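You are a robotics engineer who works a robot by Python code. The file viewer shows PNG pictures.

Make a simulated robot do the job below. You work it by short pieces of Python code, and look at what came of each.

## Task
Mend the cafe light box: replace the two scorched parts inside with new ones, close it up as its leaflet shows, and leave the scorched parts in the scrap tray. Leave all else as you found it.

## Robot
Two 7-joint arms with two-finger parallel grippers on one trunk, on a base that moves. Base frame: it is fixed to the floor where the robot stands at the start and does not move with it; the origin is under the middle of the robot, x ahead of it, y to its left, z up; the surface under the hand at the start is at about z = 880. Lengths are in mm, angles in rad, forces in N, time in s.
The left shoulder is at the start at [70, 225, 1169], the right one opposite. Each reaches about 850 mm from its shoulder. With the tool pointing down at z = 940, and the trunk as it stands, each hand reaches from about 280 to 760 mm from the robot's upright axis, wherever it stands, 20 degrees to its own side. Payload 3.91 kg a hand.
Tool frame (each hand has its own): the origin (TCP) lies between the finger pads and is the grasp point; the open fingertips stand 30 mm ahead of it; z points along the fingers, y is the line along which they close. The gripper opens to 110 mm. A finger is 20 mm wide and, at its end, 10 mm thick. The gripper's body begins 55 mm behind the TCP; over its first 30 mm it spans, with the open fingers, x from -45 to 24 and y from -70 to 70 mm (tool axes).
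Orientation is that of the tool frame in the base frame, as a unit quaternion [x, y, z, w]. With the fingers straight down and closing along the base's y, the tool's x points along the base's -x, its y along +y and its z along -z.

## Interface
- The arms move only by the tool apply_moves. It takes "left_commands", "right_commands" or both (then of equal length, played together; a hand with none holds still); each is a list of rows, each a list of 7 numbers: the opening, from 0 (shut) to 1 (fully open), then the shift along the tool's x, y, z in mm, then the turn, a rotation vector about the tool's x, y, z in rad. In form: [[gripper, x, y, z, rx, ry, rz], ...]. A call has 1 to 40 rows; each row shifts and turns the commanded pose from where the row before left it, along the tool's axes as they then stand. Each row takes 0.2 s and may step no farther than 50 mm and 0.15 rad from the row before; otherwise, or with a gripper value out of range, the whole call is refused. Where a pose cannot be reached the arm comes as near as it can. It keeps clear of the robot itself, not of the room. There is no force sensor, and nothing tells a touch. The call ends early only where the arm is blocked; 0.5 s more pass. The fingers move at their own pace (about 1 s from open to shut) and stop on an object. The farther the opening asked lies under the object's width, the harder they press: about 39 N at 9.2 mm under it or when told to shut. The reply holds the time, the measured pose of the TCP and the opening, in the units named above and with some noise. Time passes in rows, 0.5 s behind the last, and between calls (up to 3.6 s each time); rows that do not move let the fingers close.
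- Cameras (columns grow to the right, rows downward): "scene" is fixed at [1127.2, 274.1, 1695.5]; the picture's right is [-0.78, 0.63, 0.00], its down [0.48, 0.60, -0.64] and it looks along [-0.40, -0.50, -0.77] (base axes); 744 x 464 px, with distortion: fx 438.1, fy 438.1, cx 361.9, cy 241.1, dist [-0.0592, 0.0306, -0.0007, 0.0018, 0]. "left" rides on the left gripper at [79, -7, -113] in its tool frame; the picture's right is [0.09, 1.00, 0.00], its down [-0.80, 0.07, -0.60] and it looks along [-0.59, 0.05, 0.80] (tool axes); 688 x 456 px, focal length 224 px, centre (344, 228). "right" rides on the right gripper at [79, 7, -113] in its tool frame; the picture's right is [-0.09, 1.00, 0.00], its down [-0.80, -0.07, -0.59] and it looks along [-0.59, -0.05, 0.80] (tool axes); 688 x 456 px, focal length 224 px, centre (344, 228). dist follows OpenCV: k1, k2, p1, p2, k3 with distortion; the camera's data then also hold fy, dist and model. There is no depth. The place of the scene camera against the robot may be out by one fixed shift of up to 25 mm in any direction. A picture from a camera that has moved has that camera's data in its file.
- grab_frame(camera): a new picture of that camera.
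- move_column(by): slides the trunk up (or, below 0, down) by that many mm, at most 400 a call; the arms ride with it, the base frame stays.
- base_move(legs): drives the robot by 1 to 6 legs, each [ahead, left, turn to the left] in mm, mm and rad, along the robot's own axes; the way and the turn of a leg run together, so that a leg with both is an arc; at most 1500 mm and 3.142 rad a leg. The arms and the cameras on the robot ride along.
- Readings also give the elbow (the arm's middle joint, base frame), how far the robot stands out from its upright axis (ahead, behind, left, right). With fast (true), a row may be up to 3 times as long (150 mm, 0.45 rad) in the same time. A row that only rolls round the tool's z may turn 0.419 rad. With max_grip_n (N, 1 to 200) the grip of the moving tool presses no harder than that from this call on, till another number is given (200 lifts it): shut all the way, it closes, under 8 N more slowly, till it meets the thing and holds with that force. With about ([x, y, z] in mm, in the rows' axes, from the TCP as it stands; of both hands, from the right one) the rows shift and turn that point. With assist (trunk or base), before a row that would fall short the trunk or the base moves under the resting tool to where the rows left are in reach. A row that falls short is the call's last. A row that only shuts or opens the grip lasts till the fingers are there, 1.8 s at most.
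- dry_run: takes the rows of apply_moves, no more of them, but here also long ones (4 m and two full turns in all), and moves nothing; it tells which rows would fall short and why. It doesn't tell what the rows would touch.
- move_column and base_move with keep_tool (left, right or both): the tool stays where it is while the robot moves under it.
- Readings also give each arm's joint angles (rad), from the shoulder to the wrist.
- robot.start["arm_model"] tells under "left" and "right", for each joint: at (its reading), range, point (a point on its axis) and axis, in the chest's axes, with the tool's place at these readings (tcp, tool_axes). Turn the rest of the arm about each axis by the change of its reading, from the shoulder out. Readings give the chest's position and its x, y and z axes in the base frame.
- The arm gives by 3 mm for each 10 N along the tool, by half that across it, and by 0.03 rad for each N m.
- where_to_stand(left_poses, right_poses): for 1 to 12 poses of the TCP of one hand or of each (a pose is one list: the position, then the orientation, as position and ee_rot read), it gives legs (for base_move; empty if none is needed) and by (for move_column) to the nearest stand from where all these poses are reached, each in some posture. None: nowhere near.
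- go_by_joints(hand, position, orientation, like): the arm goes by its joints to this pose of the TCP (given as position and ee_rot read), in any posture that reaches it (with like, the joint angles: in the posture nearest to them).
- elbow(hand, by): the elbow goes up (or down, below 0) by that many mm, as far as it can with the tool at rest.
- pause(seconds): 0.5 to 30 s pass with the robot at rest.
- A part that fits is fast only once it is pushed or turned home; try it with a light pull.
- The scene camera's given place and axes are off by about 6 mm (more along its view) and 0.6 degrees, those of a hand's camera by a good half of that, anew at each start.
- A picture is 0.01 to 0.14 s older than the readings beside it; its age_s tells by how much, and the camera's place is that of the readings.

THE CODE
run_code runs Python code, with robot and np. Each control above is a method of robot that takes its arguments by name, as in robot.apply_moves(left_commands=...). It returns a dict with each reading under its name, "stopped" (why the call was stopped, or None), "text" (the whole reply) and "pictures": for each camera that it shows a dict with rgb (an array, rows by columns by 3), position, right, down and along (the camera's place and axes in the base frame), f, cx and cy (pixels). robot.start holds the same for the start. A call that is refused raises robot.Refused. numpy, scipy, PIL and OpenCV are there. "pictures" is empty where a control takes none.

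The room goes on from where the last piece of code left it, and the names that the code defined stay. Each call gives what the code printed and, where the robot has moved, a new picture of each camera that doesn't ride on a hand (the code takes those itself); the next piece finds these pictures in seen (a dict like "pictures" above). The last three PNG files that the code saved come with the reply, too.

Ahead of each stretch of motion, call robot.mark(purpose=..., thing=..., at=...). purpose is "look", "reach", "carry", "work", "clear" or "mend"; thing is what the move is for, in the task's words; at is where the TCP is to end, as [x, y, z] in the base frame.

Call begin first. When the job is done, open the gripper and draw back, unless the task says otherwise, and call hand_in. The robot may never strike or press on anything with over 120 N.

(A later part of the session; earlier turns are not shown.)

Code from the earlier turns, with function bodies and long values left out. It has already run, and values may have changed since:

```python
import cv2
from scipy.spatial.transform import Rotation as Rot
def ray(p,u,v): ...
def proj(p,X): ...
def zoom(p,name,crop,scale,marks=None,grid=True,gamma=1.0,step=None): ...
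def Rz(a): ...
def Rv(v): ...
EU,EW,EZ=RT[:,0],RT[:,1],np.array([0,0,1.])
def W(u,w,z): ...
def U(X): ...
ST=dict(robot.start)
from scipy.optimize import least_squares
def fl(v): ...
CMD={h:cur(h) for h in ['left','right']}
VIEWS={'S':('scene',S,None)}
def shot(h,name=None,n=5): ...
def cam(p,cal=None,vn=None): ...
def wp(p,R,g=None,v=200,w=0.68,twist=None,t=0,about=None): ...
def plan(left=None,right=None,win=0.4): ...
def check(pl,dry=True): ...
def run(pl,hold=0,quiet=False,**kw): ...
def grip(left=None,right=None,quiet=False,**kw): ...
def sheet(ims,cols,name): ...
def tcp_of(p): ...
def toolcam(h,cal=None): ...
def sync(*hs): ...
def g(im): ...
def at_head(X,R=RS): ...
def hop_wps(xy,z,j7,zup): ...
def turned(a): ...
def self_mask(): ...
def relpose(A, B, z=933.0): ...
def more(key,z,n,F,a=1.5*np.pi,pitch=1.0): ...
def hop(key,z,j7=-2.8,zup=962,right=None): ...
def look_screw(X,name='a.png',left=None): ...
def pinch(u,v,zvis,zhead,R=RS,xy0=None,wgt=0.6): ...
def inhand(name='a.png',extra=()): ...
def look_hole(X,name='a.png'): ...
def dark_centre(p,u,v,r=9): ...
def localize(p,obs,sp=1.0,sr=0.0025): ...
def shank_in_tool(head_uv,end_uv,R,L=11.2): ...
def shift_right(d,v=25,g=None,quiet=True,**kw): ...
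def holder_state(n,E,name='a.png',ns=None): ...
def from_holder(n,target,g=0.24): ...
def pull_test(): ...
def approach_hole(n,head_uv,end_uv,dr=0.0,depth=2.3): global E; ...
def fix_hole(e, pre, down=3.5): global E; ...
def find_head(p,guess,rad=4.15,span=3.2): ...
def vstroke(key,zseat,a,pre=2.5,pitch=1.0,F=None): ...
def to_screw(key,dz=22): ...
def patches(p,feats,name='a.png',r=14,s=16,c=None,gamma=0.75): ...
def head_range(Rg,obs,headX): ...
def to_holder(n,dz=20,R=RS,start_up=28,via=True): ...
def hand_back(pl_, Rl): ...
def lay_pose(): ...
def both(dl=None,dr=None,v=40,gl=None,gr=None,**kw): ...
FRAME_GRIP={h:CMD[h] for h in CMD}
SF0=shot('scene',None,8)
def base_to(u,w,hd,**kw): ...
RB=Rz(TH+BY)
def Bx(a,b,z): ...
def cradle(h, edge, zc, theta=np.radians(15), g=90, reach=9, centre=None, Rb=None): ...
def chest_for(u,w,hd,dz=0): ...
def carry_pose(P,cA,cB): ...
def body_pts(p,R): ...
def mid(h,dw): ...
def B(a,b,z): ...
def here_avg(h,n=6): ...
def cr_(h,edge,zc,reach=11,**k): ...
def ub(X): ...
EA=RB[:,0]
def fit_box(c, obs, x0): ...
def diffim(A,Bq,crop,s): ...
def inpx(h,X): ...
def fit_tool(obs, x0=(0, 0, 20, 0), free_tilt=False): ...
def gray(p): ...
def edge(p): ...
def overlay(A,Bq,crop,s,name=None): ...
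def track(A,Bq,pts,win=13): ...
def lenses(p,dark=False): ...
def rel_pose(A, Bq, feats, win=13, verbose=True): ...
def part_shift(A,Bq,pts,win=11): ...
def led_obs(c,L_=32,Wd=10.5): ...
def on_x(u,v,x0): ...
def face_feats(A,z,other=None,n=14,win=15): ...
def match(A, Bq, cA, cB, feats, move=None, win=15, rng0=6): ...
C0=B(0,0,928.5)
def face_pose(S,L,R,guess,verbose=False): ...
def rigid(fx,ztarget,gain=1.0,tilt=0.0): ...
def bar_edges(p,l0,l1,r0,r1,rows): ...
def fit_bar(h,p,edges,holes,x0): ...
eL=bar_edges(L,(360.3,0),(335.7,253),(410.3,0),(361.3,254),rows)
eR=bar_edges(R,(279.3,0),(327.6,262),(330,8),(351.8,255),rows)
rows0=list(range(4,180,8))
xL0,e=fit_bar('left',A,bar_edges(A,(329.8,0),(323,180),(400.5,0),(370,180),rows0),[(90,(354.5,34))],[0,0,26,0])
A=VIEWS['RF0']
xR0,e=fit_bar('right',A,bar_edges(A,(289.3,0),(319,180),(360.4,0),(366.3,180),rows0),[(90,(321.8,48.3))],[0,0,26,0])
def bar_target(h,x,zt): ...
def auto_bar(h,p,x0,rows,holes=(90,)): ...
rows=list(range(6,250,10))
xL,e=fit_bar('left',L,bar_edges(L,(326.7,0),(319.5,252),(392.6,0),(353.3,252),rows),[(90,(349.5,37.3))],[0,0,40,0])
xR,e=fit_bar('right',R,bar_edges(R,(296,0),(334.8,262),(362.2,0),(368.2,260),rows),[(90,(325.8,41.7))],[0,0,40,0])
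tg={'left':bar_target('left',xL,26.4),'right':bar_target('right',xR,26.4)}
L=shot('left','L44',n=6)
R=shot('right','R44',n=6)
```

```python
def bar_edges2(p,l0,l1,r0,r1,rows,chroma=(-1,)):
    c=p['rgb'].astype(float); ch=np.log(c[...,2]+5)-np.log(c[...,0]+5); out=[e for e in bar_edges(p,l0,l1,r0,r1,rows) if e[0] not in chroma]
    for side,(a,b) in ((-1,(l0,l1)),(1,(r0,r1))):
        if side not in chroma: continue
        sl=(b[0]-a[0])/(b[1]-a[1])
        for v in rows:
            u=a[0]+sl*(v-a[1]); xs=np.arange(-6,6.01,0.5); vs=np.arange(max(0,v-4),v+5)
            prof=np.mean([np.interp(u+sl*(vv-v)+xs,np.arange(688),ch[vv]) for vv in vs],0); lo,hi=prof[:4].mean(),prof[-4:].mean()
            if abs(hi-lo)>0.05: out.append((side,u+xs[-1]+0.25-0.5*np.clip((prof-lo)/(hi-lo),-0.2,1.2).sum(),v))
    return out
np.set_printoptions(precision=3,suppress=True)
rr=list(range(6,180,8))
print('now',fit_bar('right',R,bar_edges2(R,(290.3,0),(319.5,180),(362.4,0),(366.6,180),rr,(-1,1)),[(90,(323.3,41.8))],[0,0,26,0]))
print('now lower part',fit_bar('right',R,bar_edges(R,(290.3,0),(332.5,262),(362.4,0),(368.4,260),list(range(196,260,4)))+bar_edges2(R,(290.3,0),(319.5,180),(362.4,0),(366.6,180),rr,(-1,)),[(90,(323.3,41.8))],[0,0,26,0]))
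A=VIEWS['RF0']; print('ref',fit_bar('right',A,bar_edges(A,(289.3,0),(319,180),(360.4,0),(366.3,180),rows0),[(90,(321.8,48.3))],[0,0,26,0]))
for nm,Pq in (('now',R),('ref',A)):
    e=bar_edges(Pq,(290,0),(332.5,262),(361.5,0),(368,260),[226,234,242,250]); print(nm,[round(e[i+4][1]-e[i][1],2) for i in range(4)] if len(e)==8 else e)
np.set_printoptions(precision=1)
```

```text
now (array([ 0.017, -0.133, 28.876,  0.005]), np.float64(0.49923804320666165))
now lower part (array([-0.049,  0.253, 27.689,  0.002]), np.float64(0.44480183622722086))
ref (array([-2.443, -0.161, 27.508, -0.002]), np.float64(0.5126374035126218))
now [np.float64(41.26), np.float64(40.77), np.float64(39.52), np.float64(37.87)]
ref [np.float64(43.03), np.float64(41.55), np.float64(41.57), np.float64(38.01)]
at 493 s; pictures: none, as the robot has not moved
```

```python
both(CMD['left'][1]@np.array([0,0.9,0.3]),-EZ*2.0,v=12,quiet=True)
grip(left=0,right=0)
FRAME_REST2={h:CMD[h] for h in CMD}
assert 29<ST['left_finger_gap']<33 and 29<ST['right_finger_gap']<33
robot.mark(purpose='carry',thing='frame',at=fl(FRAME_GRIP['right'][0]))
d=W(41,-147,0)
pl=plan(**{h:[wp(CMD[h][0]+EZ*12,CMD[h][1],v=25),wp(CMD[h][0]+EZ*62+W(10,-10,0),CMD[h][1],v=70),wp(CMD[h][0]+EZ*66+d,CMD[h][1],v=110)] for h in CMD},win=0.6)
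check(pl)
print([U(p[0]).round().tolist() for p in pl['right'][0]])
L=shot('left','L45',n=6); R=shot('right','R45',n=6)
sheet([zoom(L,None,(290,0,420,270),5,gamma=0.7),zoom(R,None,(270,0,400,270),5,gamma=0.6)],2,'a.png')
```

```text
left at [761.  389.1 928.7] off [-0.2 -0.8  0. ] rot [ 0.3  3.7 -3.3] read [ 1.6 -0.   1.3] gap 31.6 q 1.69 0.95 -2.15 1.79 -1.08 -0.04 -0.75 clear [463. 474.]
right at [769.5  13.2 931.2] off [ 1.  -0.5  0.3] rot [-0.1  3.5  2.8] read [ 1.9 -0.5  0. ] gap 31.5 q 1.57 0.43 -1.98 1.67 -1.16 -0.04 2.79 clear [110. 158.]
left n=16 err [0. 0.] minclear [386.1 347.9]  1.73  0.55 -1.99  1.70 -1.22  0.09 -0.42 elbow [ 656.  472. 1354.] clear arm 386 hand 348
right n=16 err [0. 0.] minclear [109.1 113.8]  1.75  0.80 -2.02  1.71 -1.24  0.08  2.46 elbow [ 614. -322. 1353.] clear arm 137 hand 123
every row is in reach
[[768.0, 14.0, 932.0], [768.0, 14.0, 934.0], [769.0, 14.0, 939.0], [769.0, 13.0, 946.0], [771.0, 11.0, 956.0], [774.0, 9.0, 969.0], [776.0, 5.0, 981.0], [780.0, -5.0, 989.0], [784.0, -20.0, 993.0], [788.0, -40.0, 994.0], [793.0, -61.0, 995.0], [798.0, -81.0, 995.0], [802.0, -102.0, 996.0], [806.0, -119.0, 996.0], [809.0, -130.0, 997.0], [809.0, -133.0, 997.0]]
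at 495 s; pictures: scene, a.png
```

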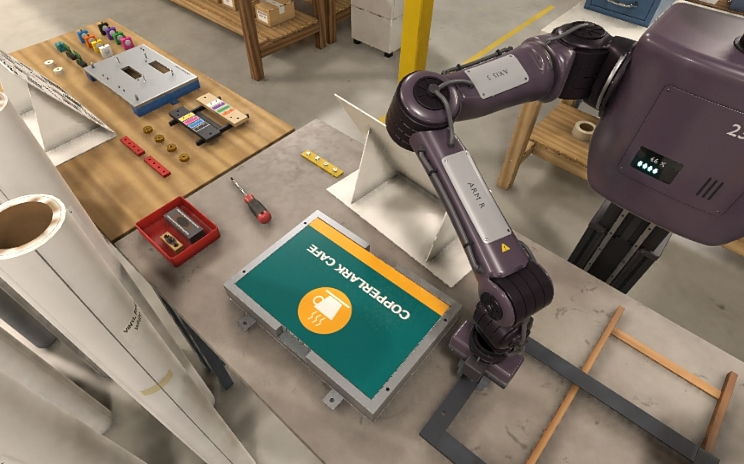

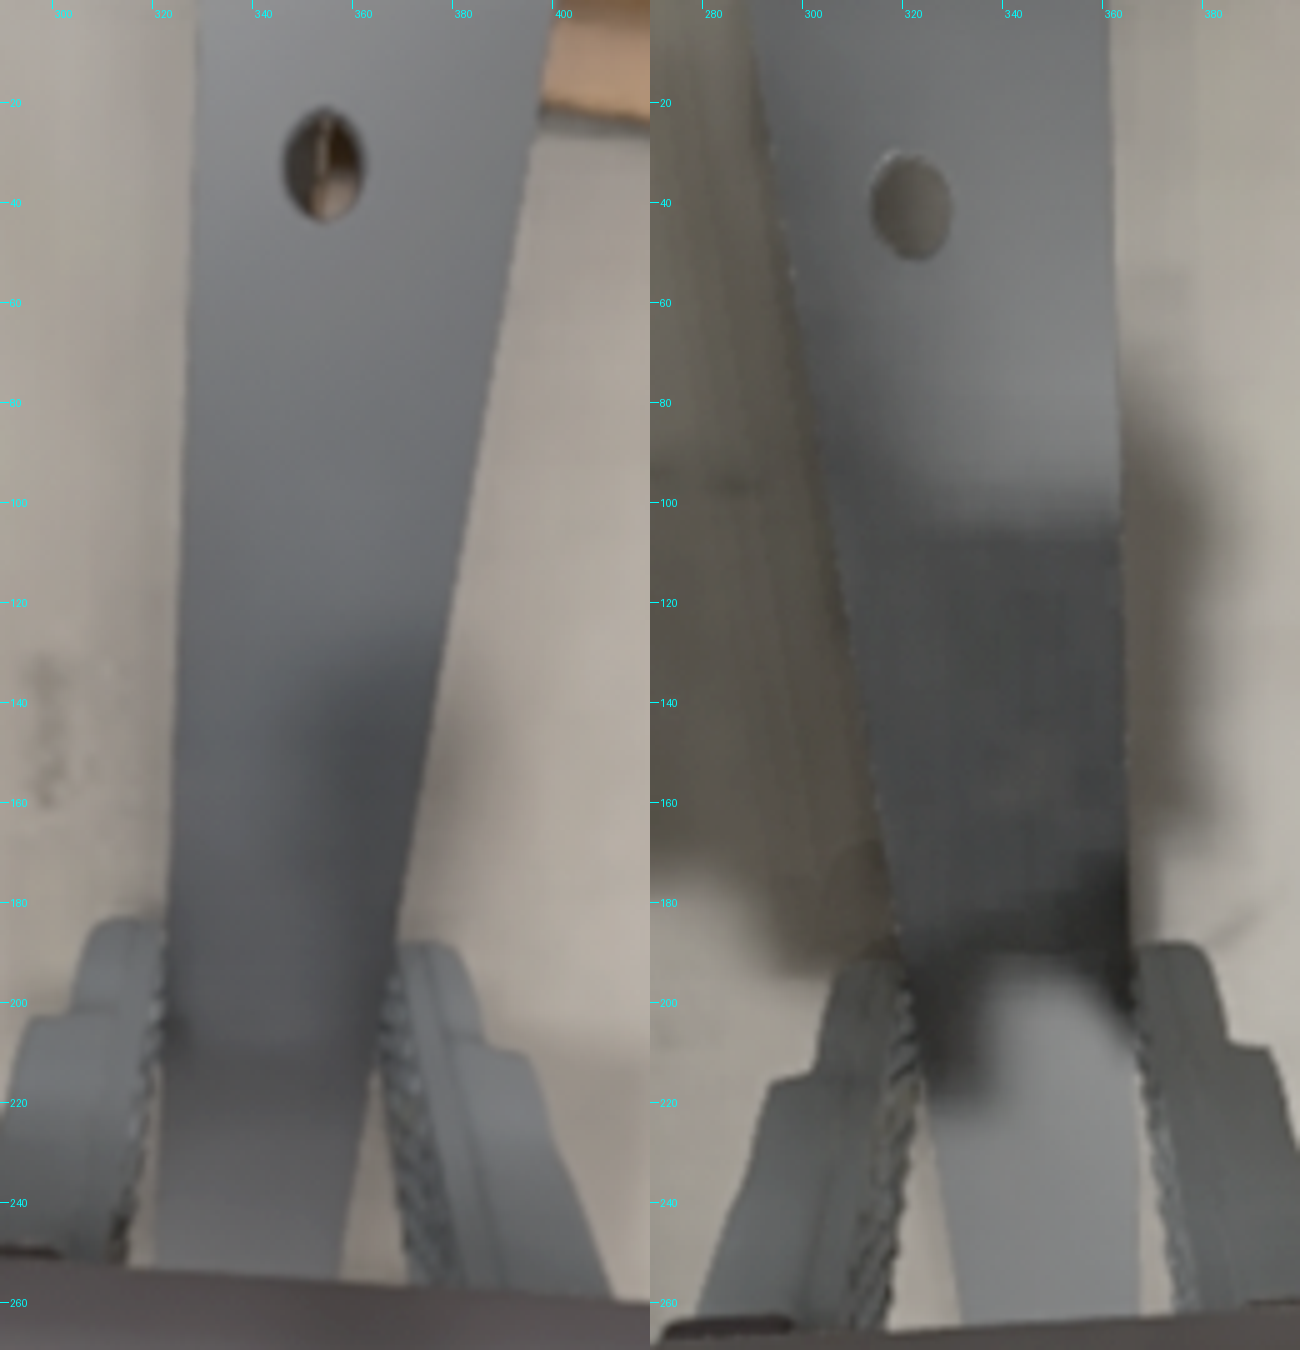

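```python
d=W(42,-135,0)
pl=plan(**{h:[wp(CMD[h][0]+EZ*12,CMD[h][1],v=25),wp(CMD[h][0]+EZ*60+W(8,-6,0),CMD[h][1],v=70),wp(CMD[h][0]+EZ*64+d,CMD[h][1],v=110)] for h in CMD},win=0.6)
run(pl)
L=shot('left','L46',n=4); R=shot('right','R46',n=4)
sheet([zoom(L,None,(290,0,420,270),5,gamma=0.7),zoom(R,None,(270,0,400,270),5,gamma=0.6)],2,'a.png')
ok=29<ST['left_finger_gap']<33 and 29<ST['right_finger_gap']<33
if ok: base_to(317,-245,0.173)
```

```text
left at [804.1 255.2 992.2] off [ 0.9  0.2 -0.5] rot [ 5.4  4.4 -3.9] read [ 0.9 -0.3  2. ] gap 31.6 q 1.74 0.58 -2.00 1.70 -1.22 0.09 -0.46 clear [399. 361.]
right at [ 812.2 -120.9  994.7] off [ 1.7  0.3 -0.1] rot [ 1.1 -4.8  3.1] read [ 0.3 -1.5 -1.4] gap 31.5 q 1.73 0.76 -2.00 1.70 -1.24 0.07 2.48 clear [136. 128.]
base at [ 317.3 -238.3    0. ] 0.173
left at [805.  -87.9 991.3] off [ 2.1 -0.1 -0.7] rot [ 5.4  4.7 -2.7] read [ 0.2 -1.2  2.1] gap 31.6 q 1.74 0.58 -2.00 1.70 -1.22 0.09 -0.46 clear [187. 188.]
right at [ 810.  -464.2  996. ] off [ 1.9 -0.1  1. ] rot [ 2.3 -2.7  1.6] read [ 0.2 -0.2 -0.2] gap 31.5 q 1.73 0.76 -2.00 1.70 -1.24 0.07 2.48 clear [134. 155.]
at 501 s; pictures: scene, a.png
```

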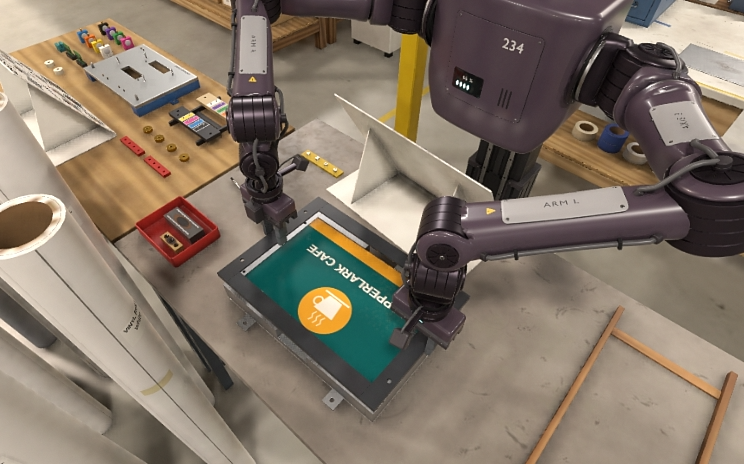

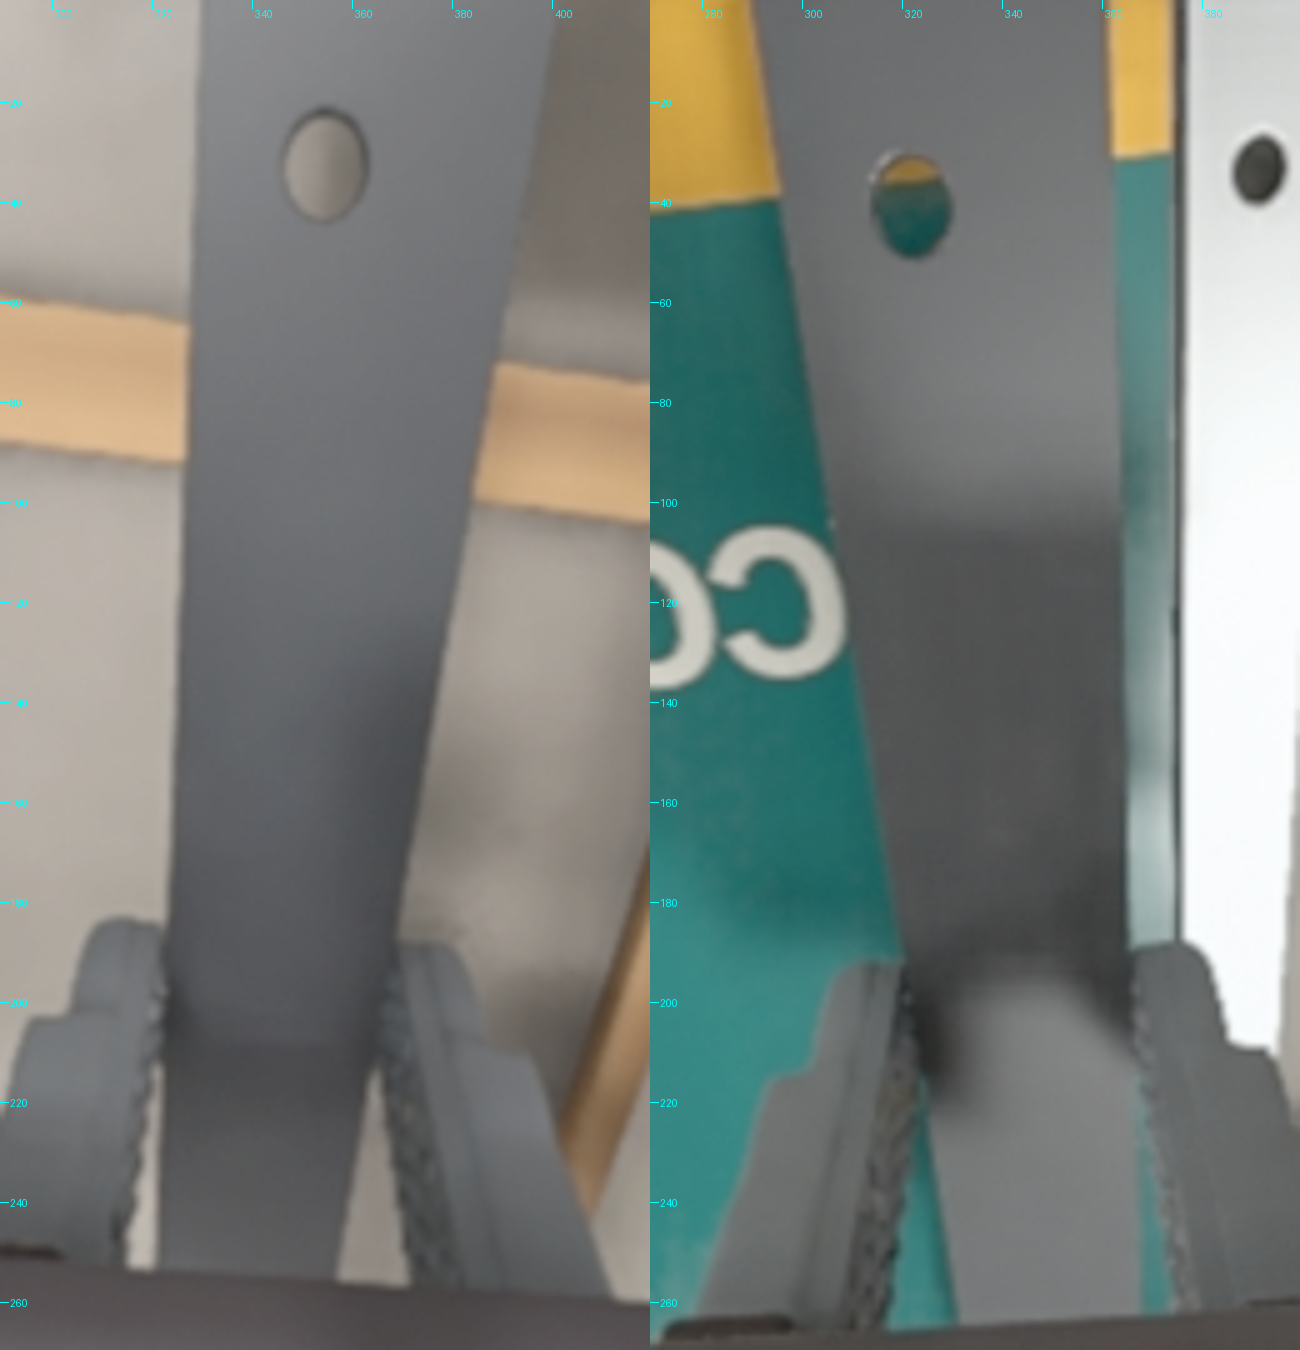

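```python
L=shot('left','L47',n=8); R=shot('right','R47',n=8); S=shot('scene','S47',n=10)
sheet([zoom(L,None,(0,0,688,280),2.5),zoom(R,None,(0,0,688,280),2.5)],1,'a.png')
sheet([zoom(SF0,None,(205,190,485,435),3.4),zoom(S,None,(205,190,485,435),3.4)],2,'b.png')
```

```text
at 501 s; pictures: a.png, b.png
```

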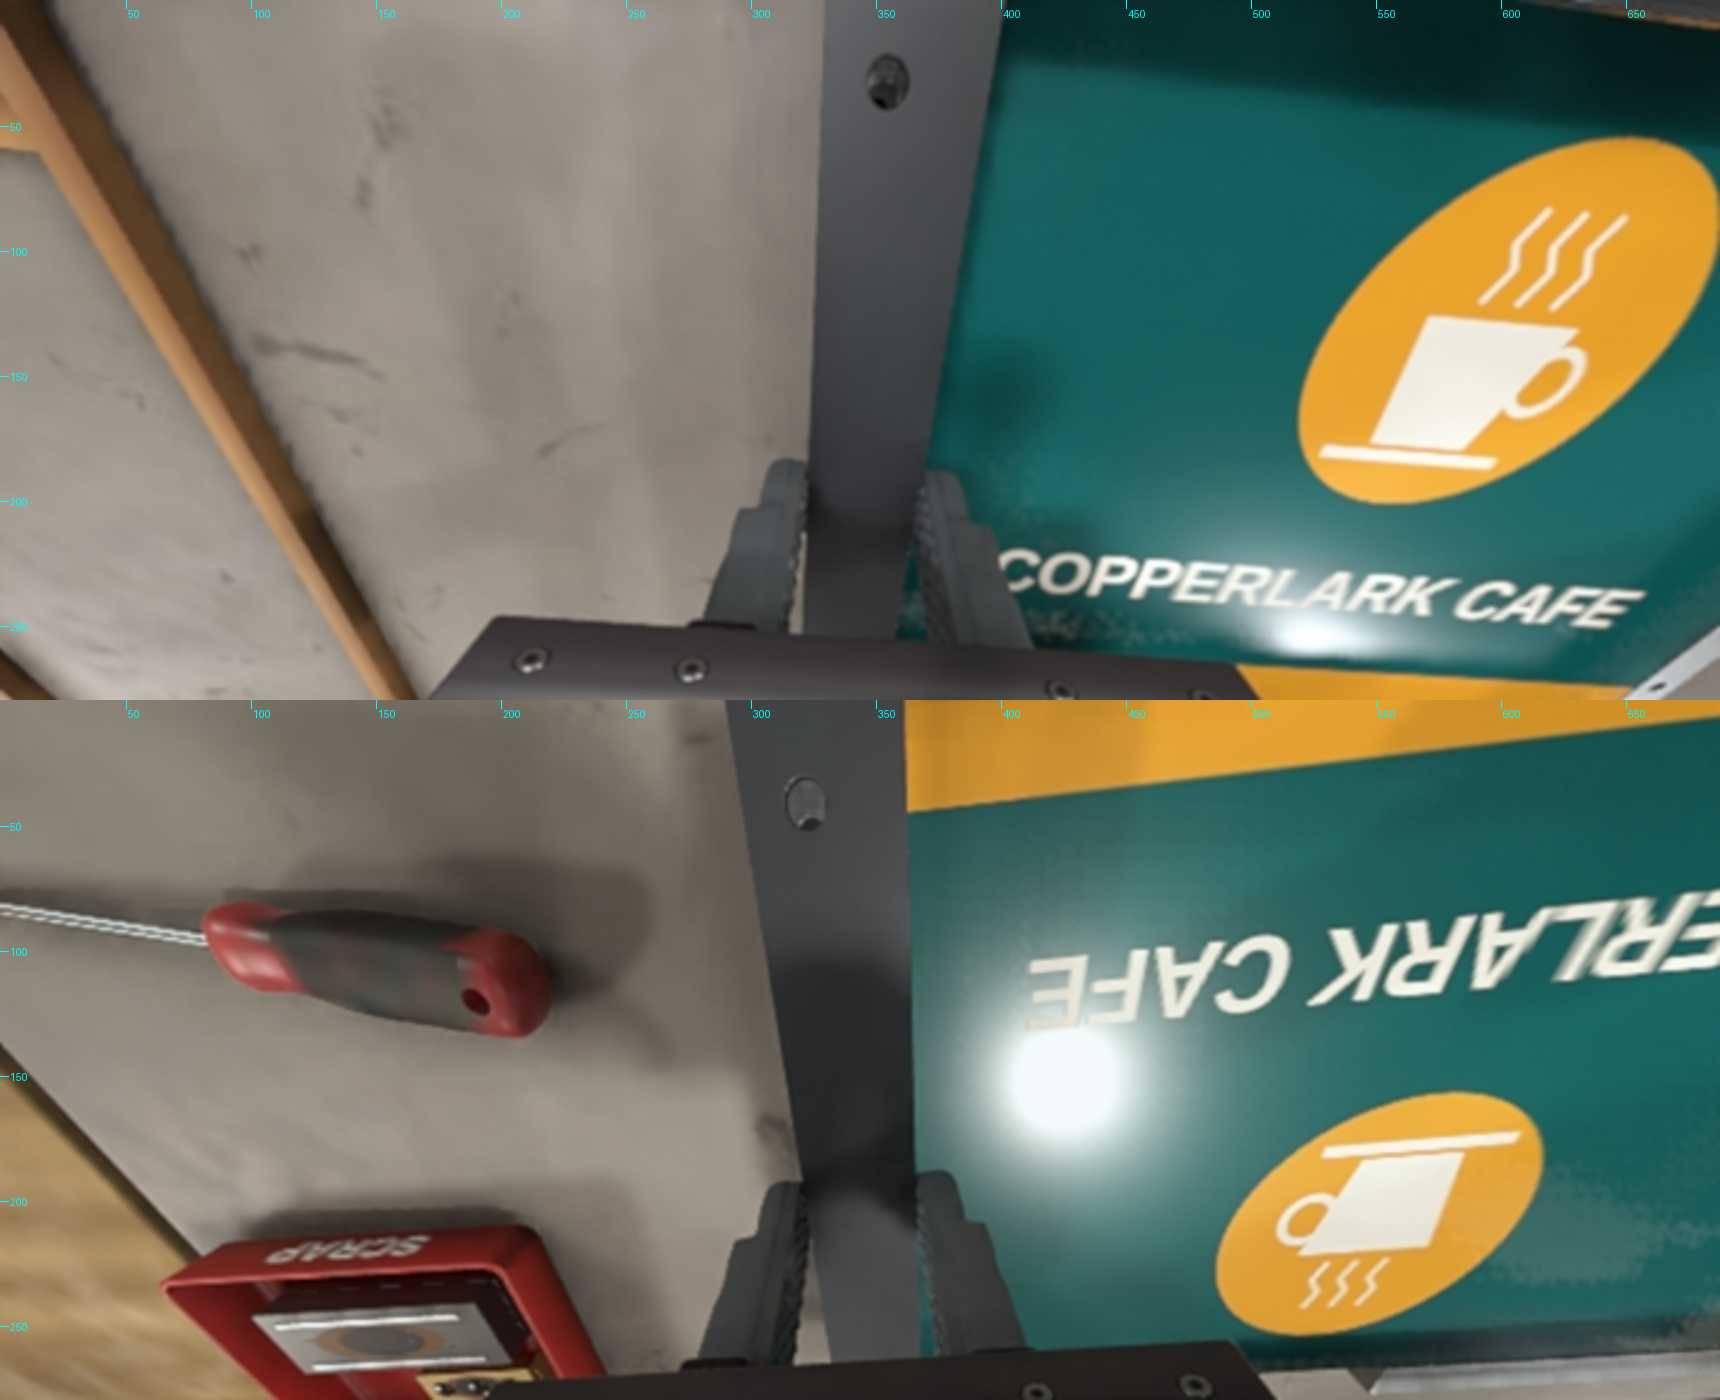

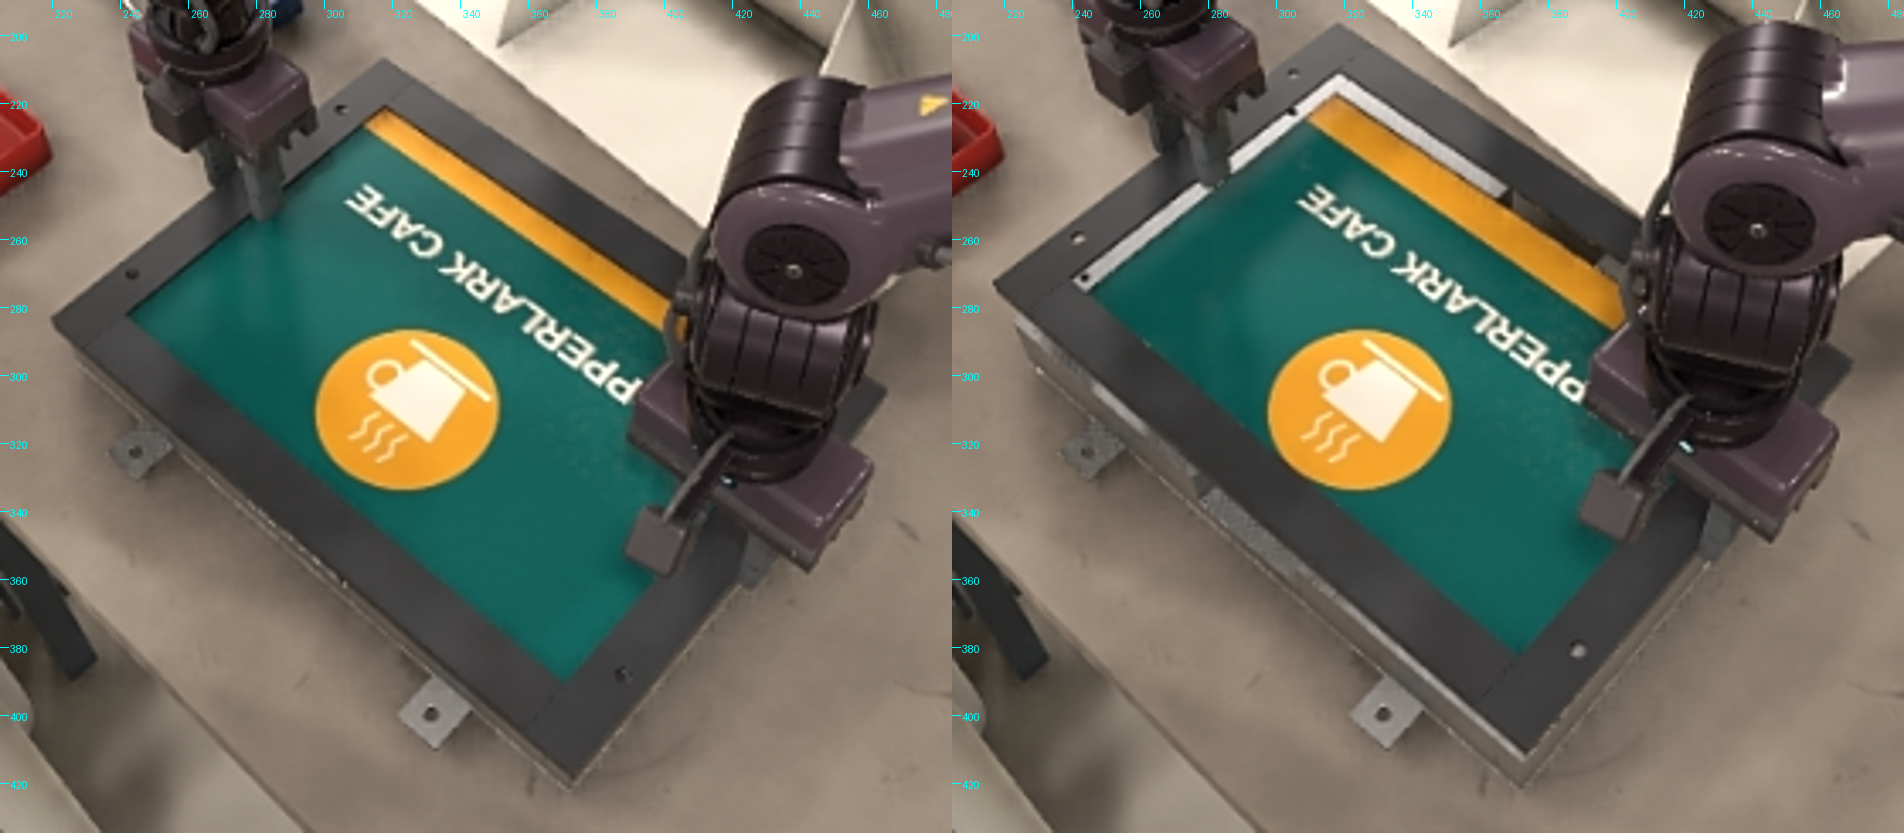

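```python
FACE_NOW=np.array([0.5,0.3,0,0,0,4.0])
mvface=lambda X:(np.array(X)-C0)@Rv(RB@FACE_NOW[3:6]*1e-3).T+C0+RB@FACE_NOW[:3]
FREF={'left':'LF0','right':'RF0'}; HOLE0={'left':(354.5,34),'right':(321.8,48.3)}; HOLE1={'left':(354.5,32.6),'right':(321.8,40.8)}; ZT={'left':(26.6,26.4),'right':(27.3,26.8)}
FFF={}
for h in FREF:
    A=VIEWS[FREF[h]]; z=tcp_of(A)[0][2]-ZT[h][0]-4.5
    g=cv2.cvtColor(A['rgb'],cv2.COLOR_RGB2GRAY); m=np.zeros(g.shape,np.uint8); m[45:268,395:672]=1
    if h=='left': m[250:,:505]=0; m[235:,470:560]=0
    else: m[125:185,390:460]=0; m[250:,:500]=0
    Pp=cv2.goodFeaturesToTrack(g,24,0.08,16,mask=m,blockSize=7).reshape(-1,2); FFF[h]=[(float(u),float(v),z) for u,v in Pp]; print(h,z,len(Pp))
def in_tool(h,uv,z):
    o,d=ray(toolcam(h),*uv); return o+d*(z-o[2])/d[2]
def frame_off(L,R):
    pts={}
    for h,Pq in (('left',L),('right',R)):
        A=VIEWS[FREF[h]]; cA=cam(A); pA,RA=tcp_of(A); pB,RBq=tcp_of(Pq); tc=toolcam(h)
        X,uv,sc=match(A,Pq,cA,cam(Pq),FFF[h],mvface,win=15); ok=sc>0.88; X=mvface(X[ok]); uv=uv[ok]
        f=lambda x:np.r_[((proj(tc,(X-(pB+x[:3]))@(Rv(x[3:]*1e-3)@RBq))-uv)/0.25).ravel(),x[:3]/2.5,x[3:]/2.5]
        s=least_squares(f,np.zeros(6),loss='soft_l1'); p=pB+s.x[:3]; Rr=Rv(s.x[3:]*1e-3)@RBq
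        h0=in_tool(h,HOLE0[h],ZT[h][0]); h1=in_tool(h,HOLE1[h],ZT[h][1])
        for k,dx in (('hole',0),('mid',-90)):
            a=pA+RA@(h0+[dx,0,0]); b=p+Rr@(h1+[dx,0,0]); pts[h,k]=(a,b)
        print(h,'n',ok.sum(),'rms',np.sqrt((s.fun**2).mean()).round(2),'hole',((pts[h,'hole'][1]-pts[h,'hole'][0])@RB).round(1),'mid',((pts[h,'mid'][1]-pts[h,'mid'][0])@RB).round(1),'rot',(1000*Rot.from_matrix(Rr@RA.T).as_rotvec()@RB).round(1))
    A_=np.array([(a-C0)@RB for a,b in pts.values()]); B_=np.array([(b-C0)@RB for a,b in pts.values()])
    s=least_squares(lambda x:np.r_[(A_@Rv(x[3:]*1e-3).T+x[:3]-B_).ravel()],np.zeros(6)); print('frame offset',s.x.round(1),'res',np.abs(s.fun).max().round(2)); return s.x
fx=frame_off(L,R)
def holes_sheet(L,R,name='a.png'):
    sheet([zoom(VIEWS['LF0'],None,(338,14,372,54),12,gamma=0.55,step=5),zoom(L,None,(338,14,372,54),12,gamma=0.55,step=5),zoom(VIEWS['RF0'],None,(305,24,339,64),12,gamma=0.55,step=5),zoom(R,None,(305,24,339,64),12,gamma=0.55,step=5)],4,name)
holes_sheet(L,R)
```

```text
left 928.6654354868506 15
right 931.1777615089119 24
left n 15 rms 0.23 hole [-0.3 -0.2 31.1] mid [-0.3  0.4 31.6] rot [ 5.2  5.  -6.8]
right n 24 rms 0.39 hole [-2.7  1.2 33.3] mid [-2.7  0.9 33.2] rot [-5.7  0.3 -3. ]
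frame offset [-1.5  0.5 32.3 -4.3  2.7 -6.3] res 0.32
at 501 s; pictures: a.png
```

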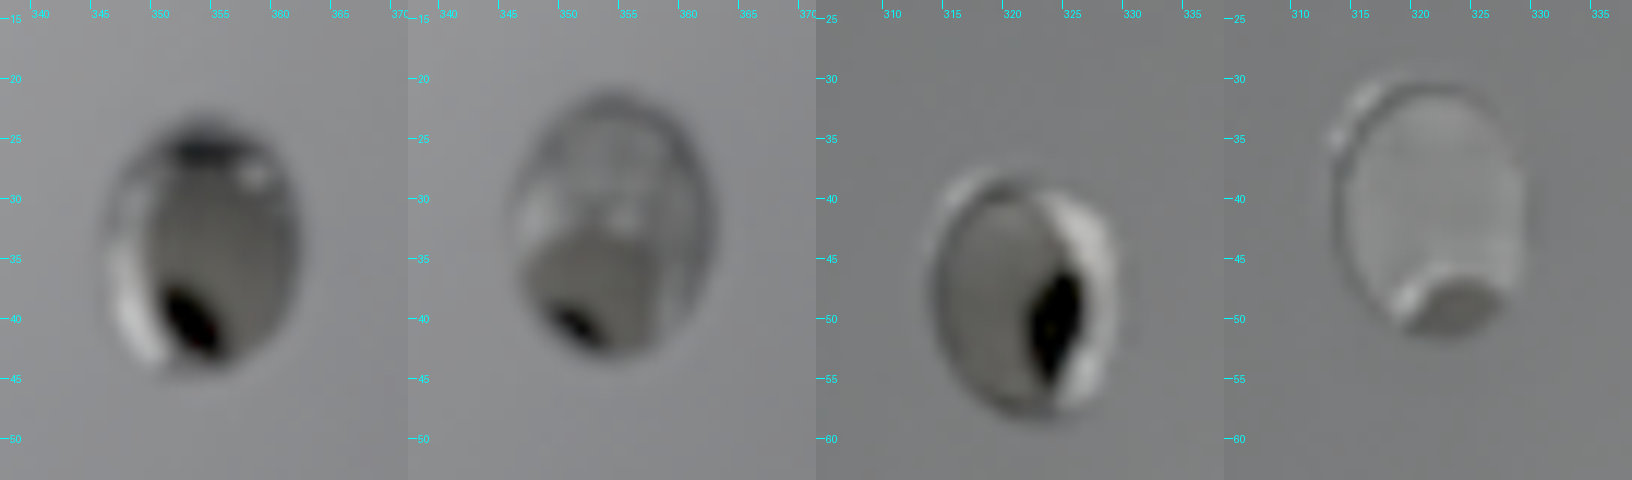

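```python
fxt=fx+np.array([0,0.85,0,0,0,0])
T1=rigid(fxt,20,tilt=0.8); T2=rigid(fxt,10.5,tilt=0.8)
run(plan(**{h:[wp(*T1[h],v=30),wp(*T2[h],v=20)] for h in CMD}),hold=1)
L=shot('left','L48',n=8); R=shot('right','R48',n=8)
fx=frame_off(L,R); holes_sheet(L,R)
```

```text
left at [804.5 -91.3 971.4] off [ 1.3 -2.   0.6] rot [ 6.   5.  -3.9] read [ 2.  -1.1  1.1] gap 31.6 q 1.70 0.56 -2.02 1.67 -1.19 0.06 -0.46 clear [185. 193.]
right at [ 812.7 -467.5  972.1] off [ 1.9 -2.  -0.4] rot [0.5 1.3 1.1] read [ 0.7 -0.2 -0.5] gap 31.5 q 1.68 0.74 -2.01 1.65 -1.20 0.05 2.46 clear [127. 162.]
left n 15 rms 0.29 hole [ 0.1 -3.4 10.7] mid [ 0.1 -3.3 10.8] rot [10.8  2.  -0.3]
right n 24 rms 0.35 hole [ 0.2 -3.1 10.3] mid [ 0.2 -2.8 10.3] rot [-2.9  0.5  3. ]
frame offset [ 0.2 -3.1 10.5  1.4  1.2  0.1] res 0.32
at 503 s; pictures: scene, a.png
```

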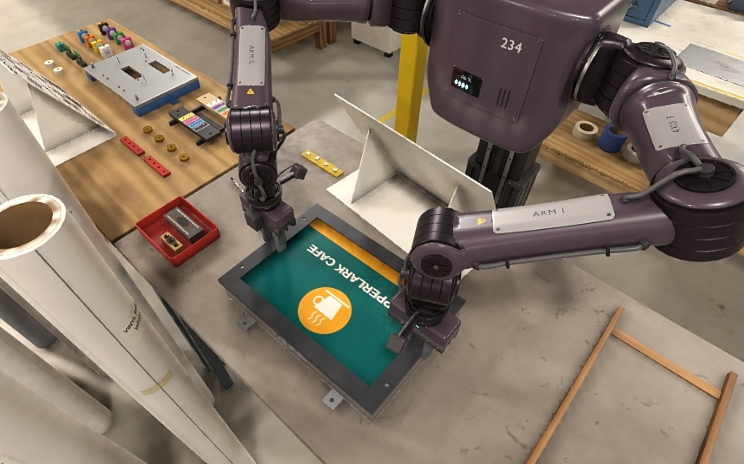

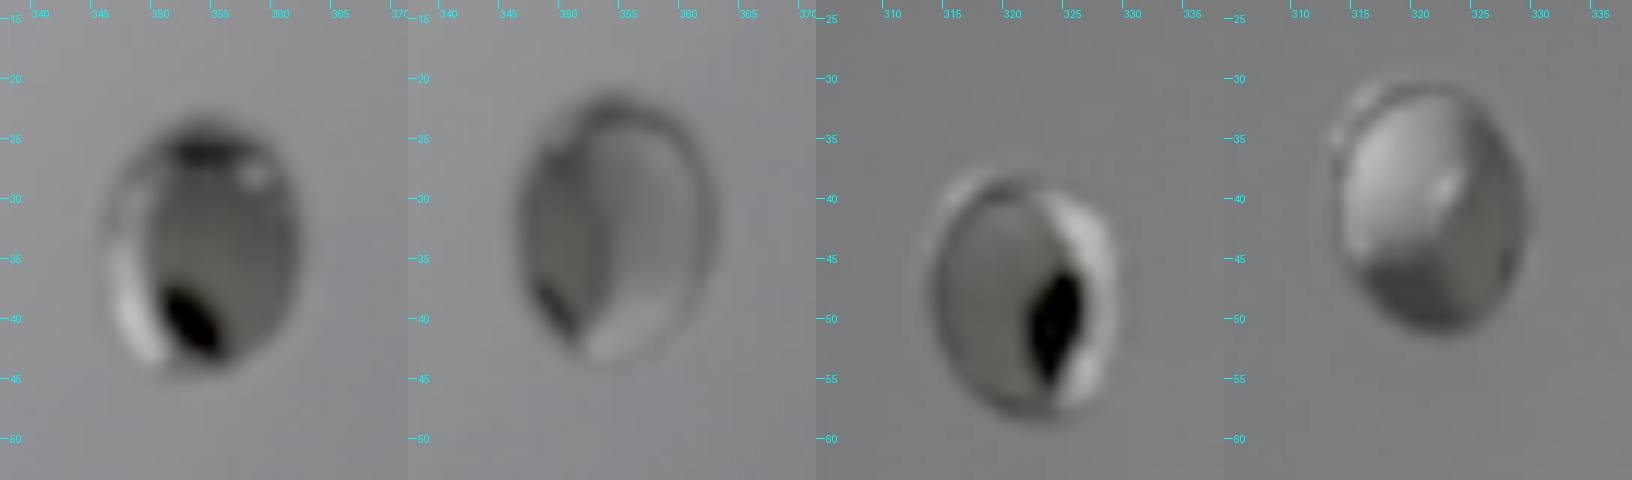

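```python
fxt=fx+np.array([0,0.85,0,0,0,0])
T1=rigid(fxt,8.7)
run(plan(**{h:[wp(*T1[h],v=6)] for h in CMD}),hold=1)
L=shot('left','L49',n=8); R=shot('right','R49',n=8)
fx=frame_off(L,R); holes_sheet(L,R)
```

```text
left at [804.7 -89.  968.7] off [ 1.7 -1.9 -0.3] rot [ 6.   4.5 -2.8] read [-0.1 -0.1  1. ] gap 31.6 q 1.69 0.57 -2.02 1.67 -1.18 0.05 -0.47 clear [185. 193.]
right at [ 812.8 -466.1  970.8] off [ 2.2 -2.9  0.2] rot [-0.2  1.6  2.9] read [ 0.3  2.2 -1. ] gap 31.5 q 1.68 0.74 -2.01 1.65 -1.20 0.04 2.46 clear [127. 162.]
left n 15 rms 0.29 hole [ 0.1 -1.   8.2] mid [ 0.1 -0.9  8.3] rot [10.1  1.7 -0.1]
right n 24 rms 0.31 hole [ 0.3 -0.8  8.1] mid [ 0.3 -0.5  8.1] rot [-3.9  0.6  3.2]
frame offset [ 0.2 -0.8  8.2  0.6  1.1  0.4] res 0.3
at 505 s; pictures: scene, a.png
```

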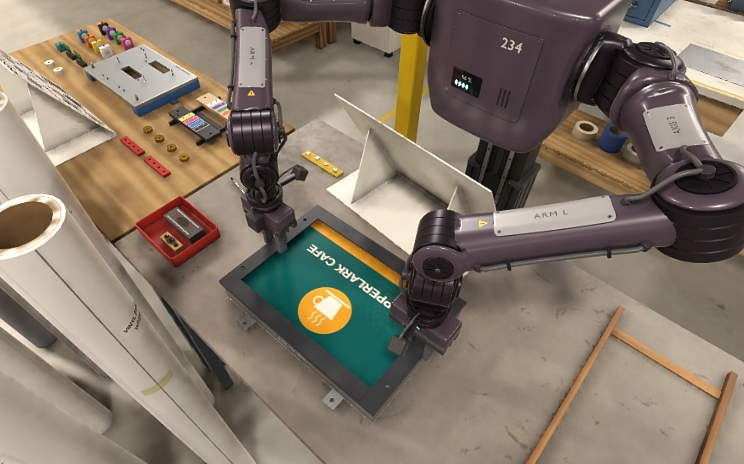

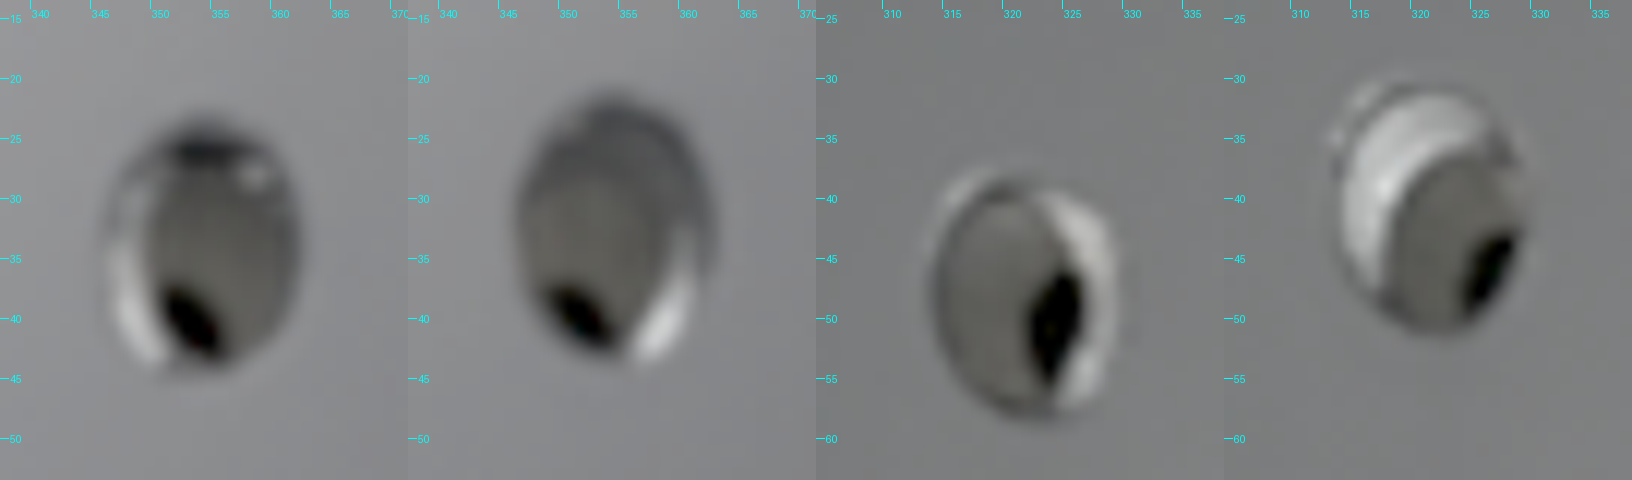

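```python
fxt=fx+np.array([0,0.5,0,0,0,0])
T1=rigid(fxt,-0.6)
run(plan(**{h:[wp(*T1[h],v=8)] for h in CMD}),hold=1)
L=shot('left','L50',n=8); R=shot('right','R50',n=8)
fx=frame_off(L,R); holes_sheet(L,R)
```

```text
left at [804.  -90.  960.7] off [ 1.1 -3.3  0.5] rot [ 3.1  3.8 -0.5] read [ 0.2  1.2 -0. ] gap 31.6 q 1.67 0.57 -2.02 1.66 -1.17 0.04 -0.47 clear [184. 195.]
right at [ 813.2 -464.6  962.2] off [ 3.  -1.7  0.3] rot [-0.7  5.7  3.8] read [-0.6 -1.5 -0.1] gap 31.5 q 1.66 0.73 -2.01 1.64 -1.19 0.04 2.45 clear [125. 164.]
left n 15 rms 0.28 hole [-0.8 -0.4  0.3] mid [-0.8 -0.6  0.4] rot [7.8 1.6 1.6]
right n 24 rms 0.22 hole [ 0.2 -0.4  0.9] mid [ 0.2 -0.   0.5] rot [-4.8  3.7  4.6]
frame offset [-0.3 -0.4  0.5 -0.4  2.6  2.3] res 0.33
at 507 s; pictures: scene, a.png
```

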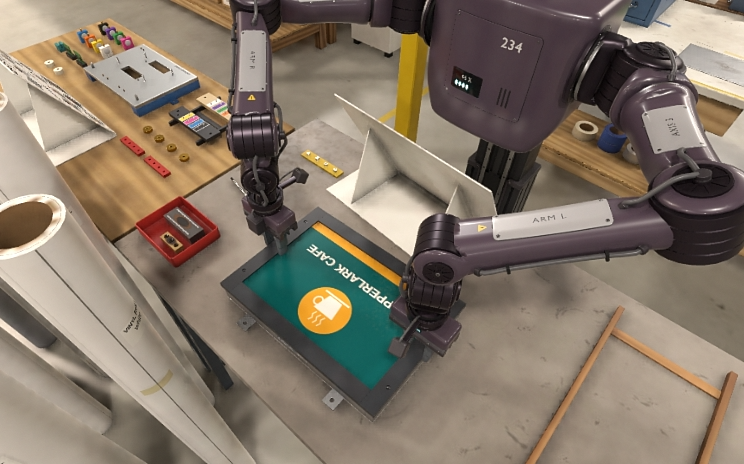

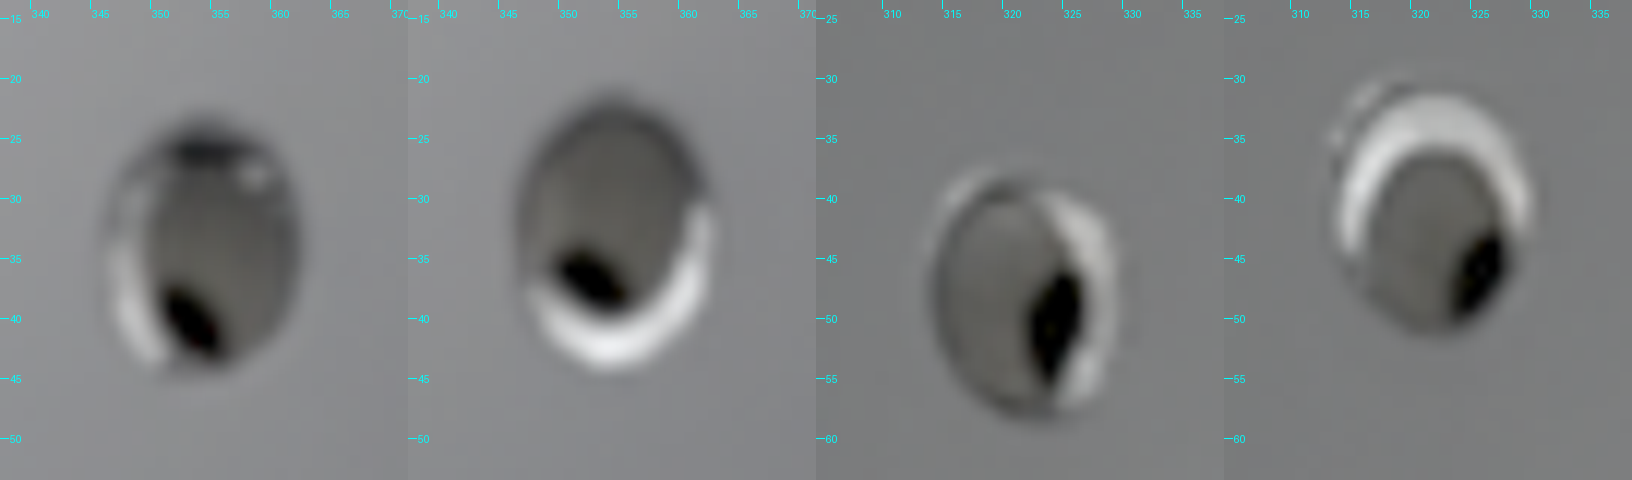

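```python
both(EA*1.35-EZ*0.2,EA*0.95-EZ*0.3,v=4,hold=1)
L=shot('left','L51',n=8); R=shot('right','R51',n=8)
fx=frame_off(L,R); holes_sheet(L,R)
```

```text
left at [804.5 -88.8 960.6] off [ 0.3 -2.1  0.5] rot [ 2.8  2.9 -4. ] read [ 2.4 -0.9  2. ] gap 31.6 q 1.67 0.56 -2.02 1.65 -1.17 0.05 -0.48 clear [184. 195.]
right at [ 815.1 -465.   963.2] off [ 3.9 -2.1  1.6] rot [-1.   6.6  2.1] read [-2.4 -1.2 -1.1] gap 31.5 q 1.66 0.73 -2.01 1.63 -1.19 0.04 2.45 clear [125. 163.]
left n 15 rms 0.23 hole [ 0.3 -0.6  0.3] mid [ 0.3 -0.5  0.4] rot [ 7.6  1.2 -1.5]
right n 24 rms 0.23 hole [ 0.1 -0.2  0.8] mid [ 0.1 -0.   0.4] rot [-4.4  4.1  1.7]
frame offset [ 0.2 -0.3  0.5 -0.   2.6 -0.7] res 0.31
at 508 s; pictures: scene, a.png
```

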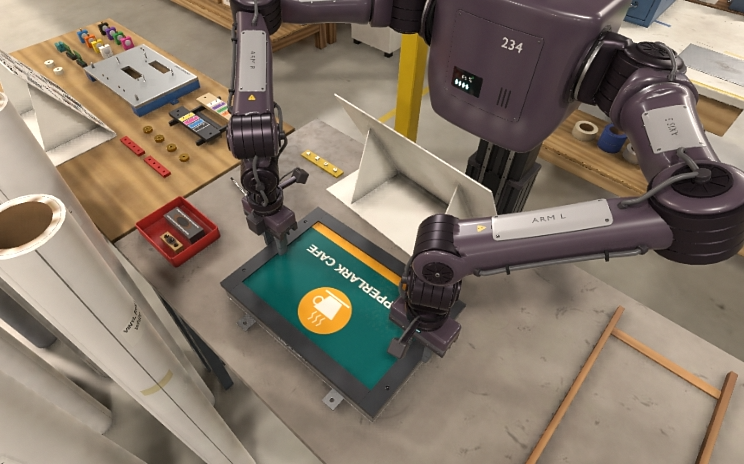

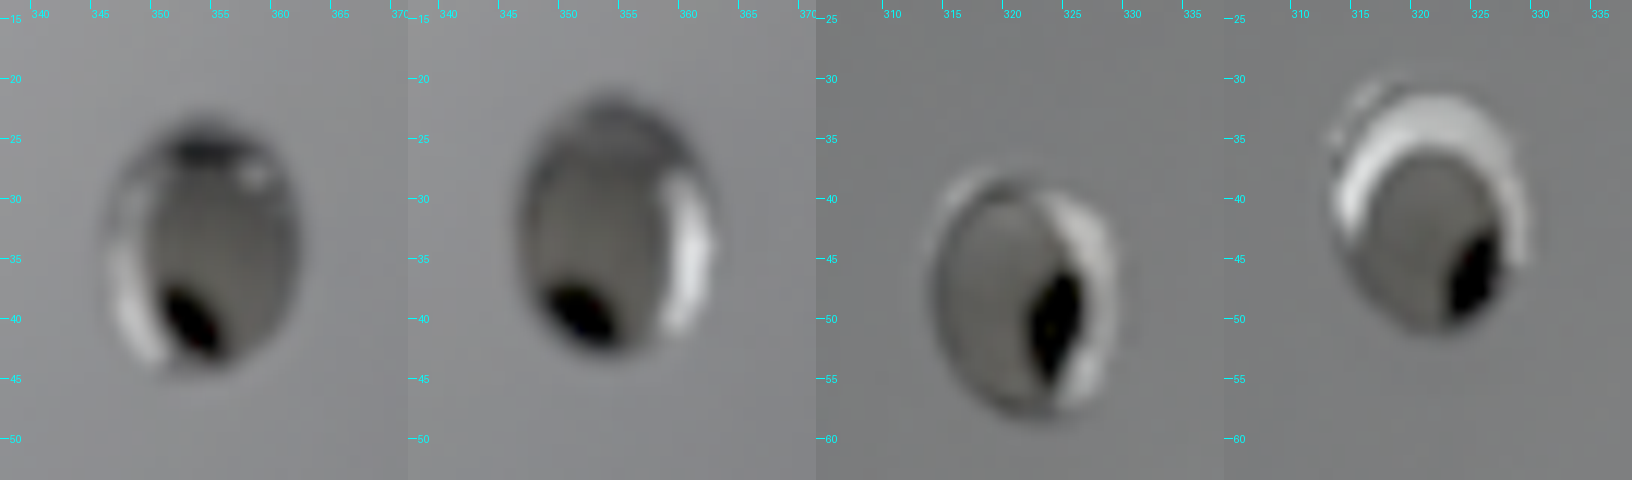

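```python
both(-EA*0.15,EA*0.9+EZ*0.35,v=4,hold=1)
L=shot('left','L52',n=8); R=shot('right','R52',n=8)
fx=frame_off(L,R); holes_sheet(L,R)
```

```text
left at [804.8 -88.9 960.6] off [ 0.8 -2.1  0.5] rot [ 2.7  2.8 -4.4] read [ 2.4 -0.9  2. ] gap 31.6 q 1.67 0.56 -2.02 1.65 -1.17 0.05 -0.48 clear [184. 195.]
right at [ 815.3 -465.   963.2] off [ 3.2 -2.1  1.3] rot [-1.1  6.8  1.7] read [-2.5 -1.3 -1.1] gap 31.5 q 1.66 0.73 -2.01 1.63 -1.19 0.04 2.45 clear [125. 163.]
left n 15 rms 0.26 hole [ 0.5 -0.7  0.3] mid [ 0.5 -0.5  0.4] rot [ 7.4  1.1 -1.8]
right n 24 rms 0.2 hole [ 0.2 -0.2  0.9] mid [ 0.2 -0.   0.5] rot [-4.7  4.2  1.4]
frame offset [ 0.3 -0.4  0.5 -0.4  2.6 -0.9] res 0.31
at 510 s; pictures: scene, a.png
```

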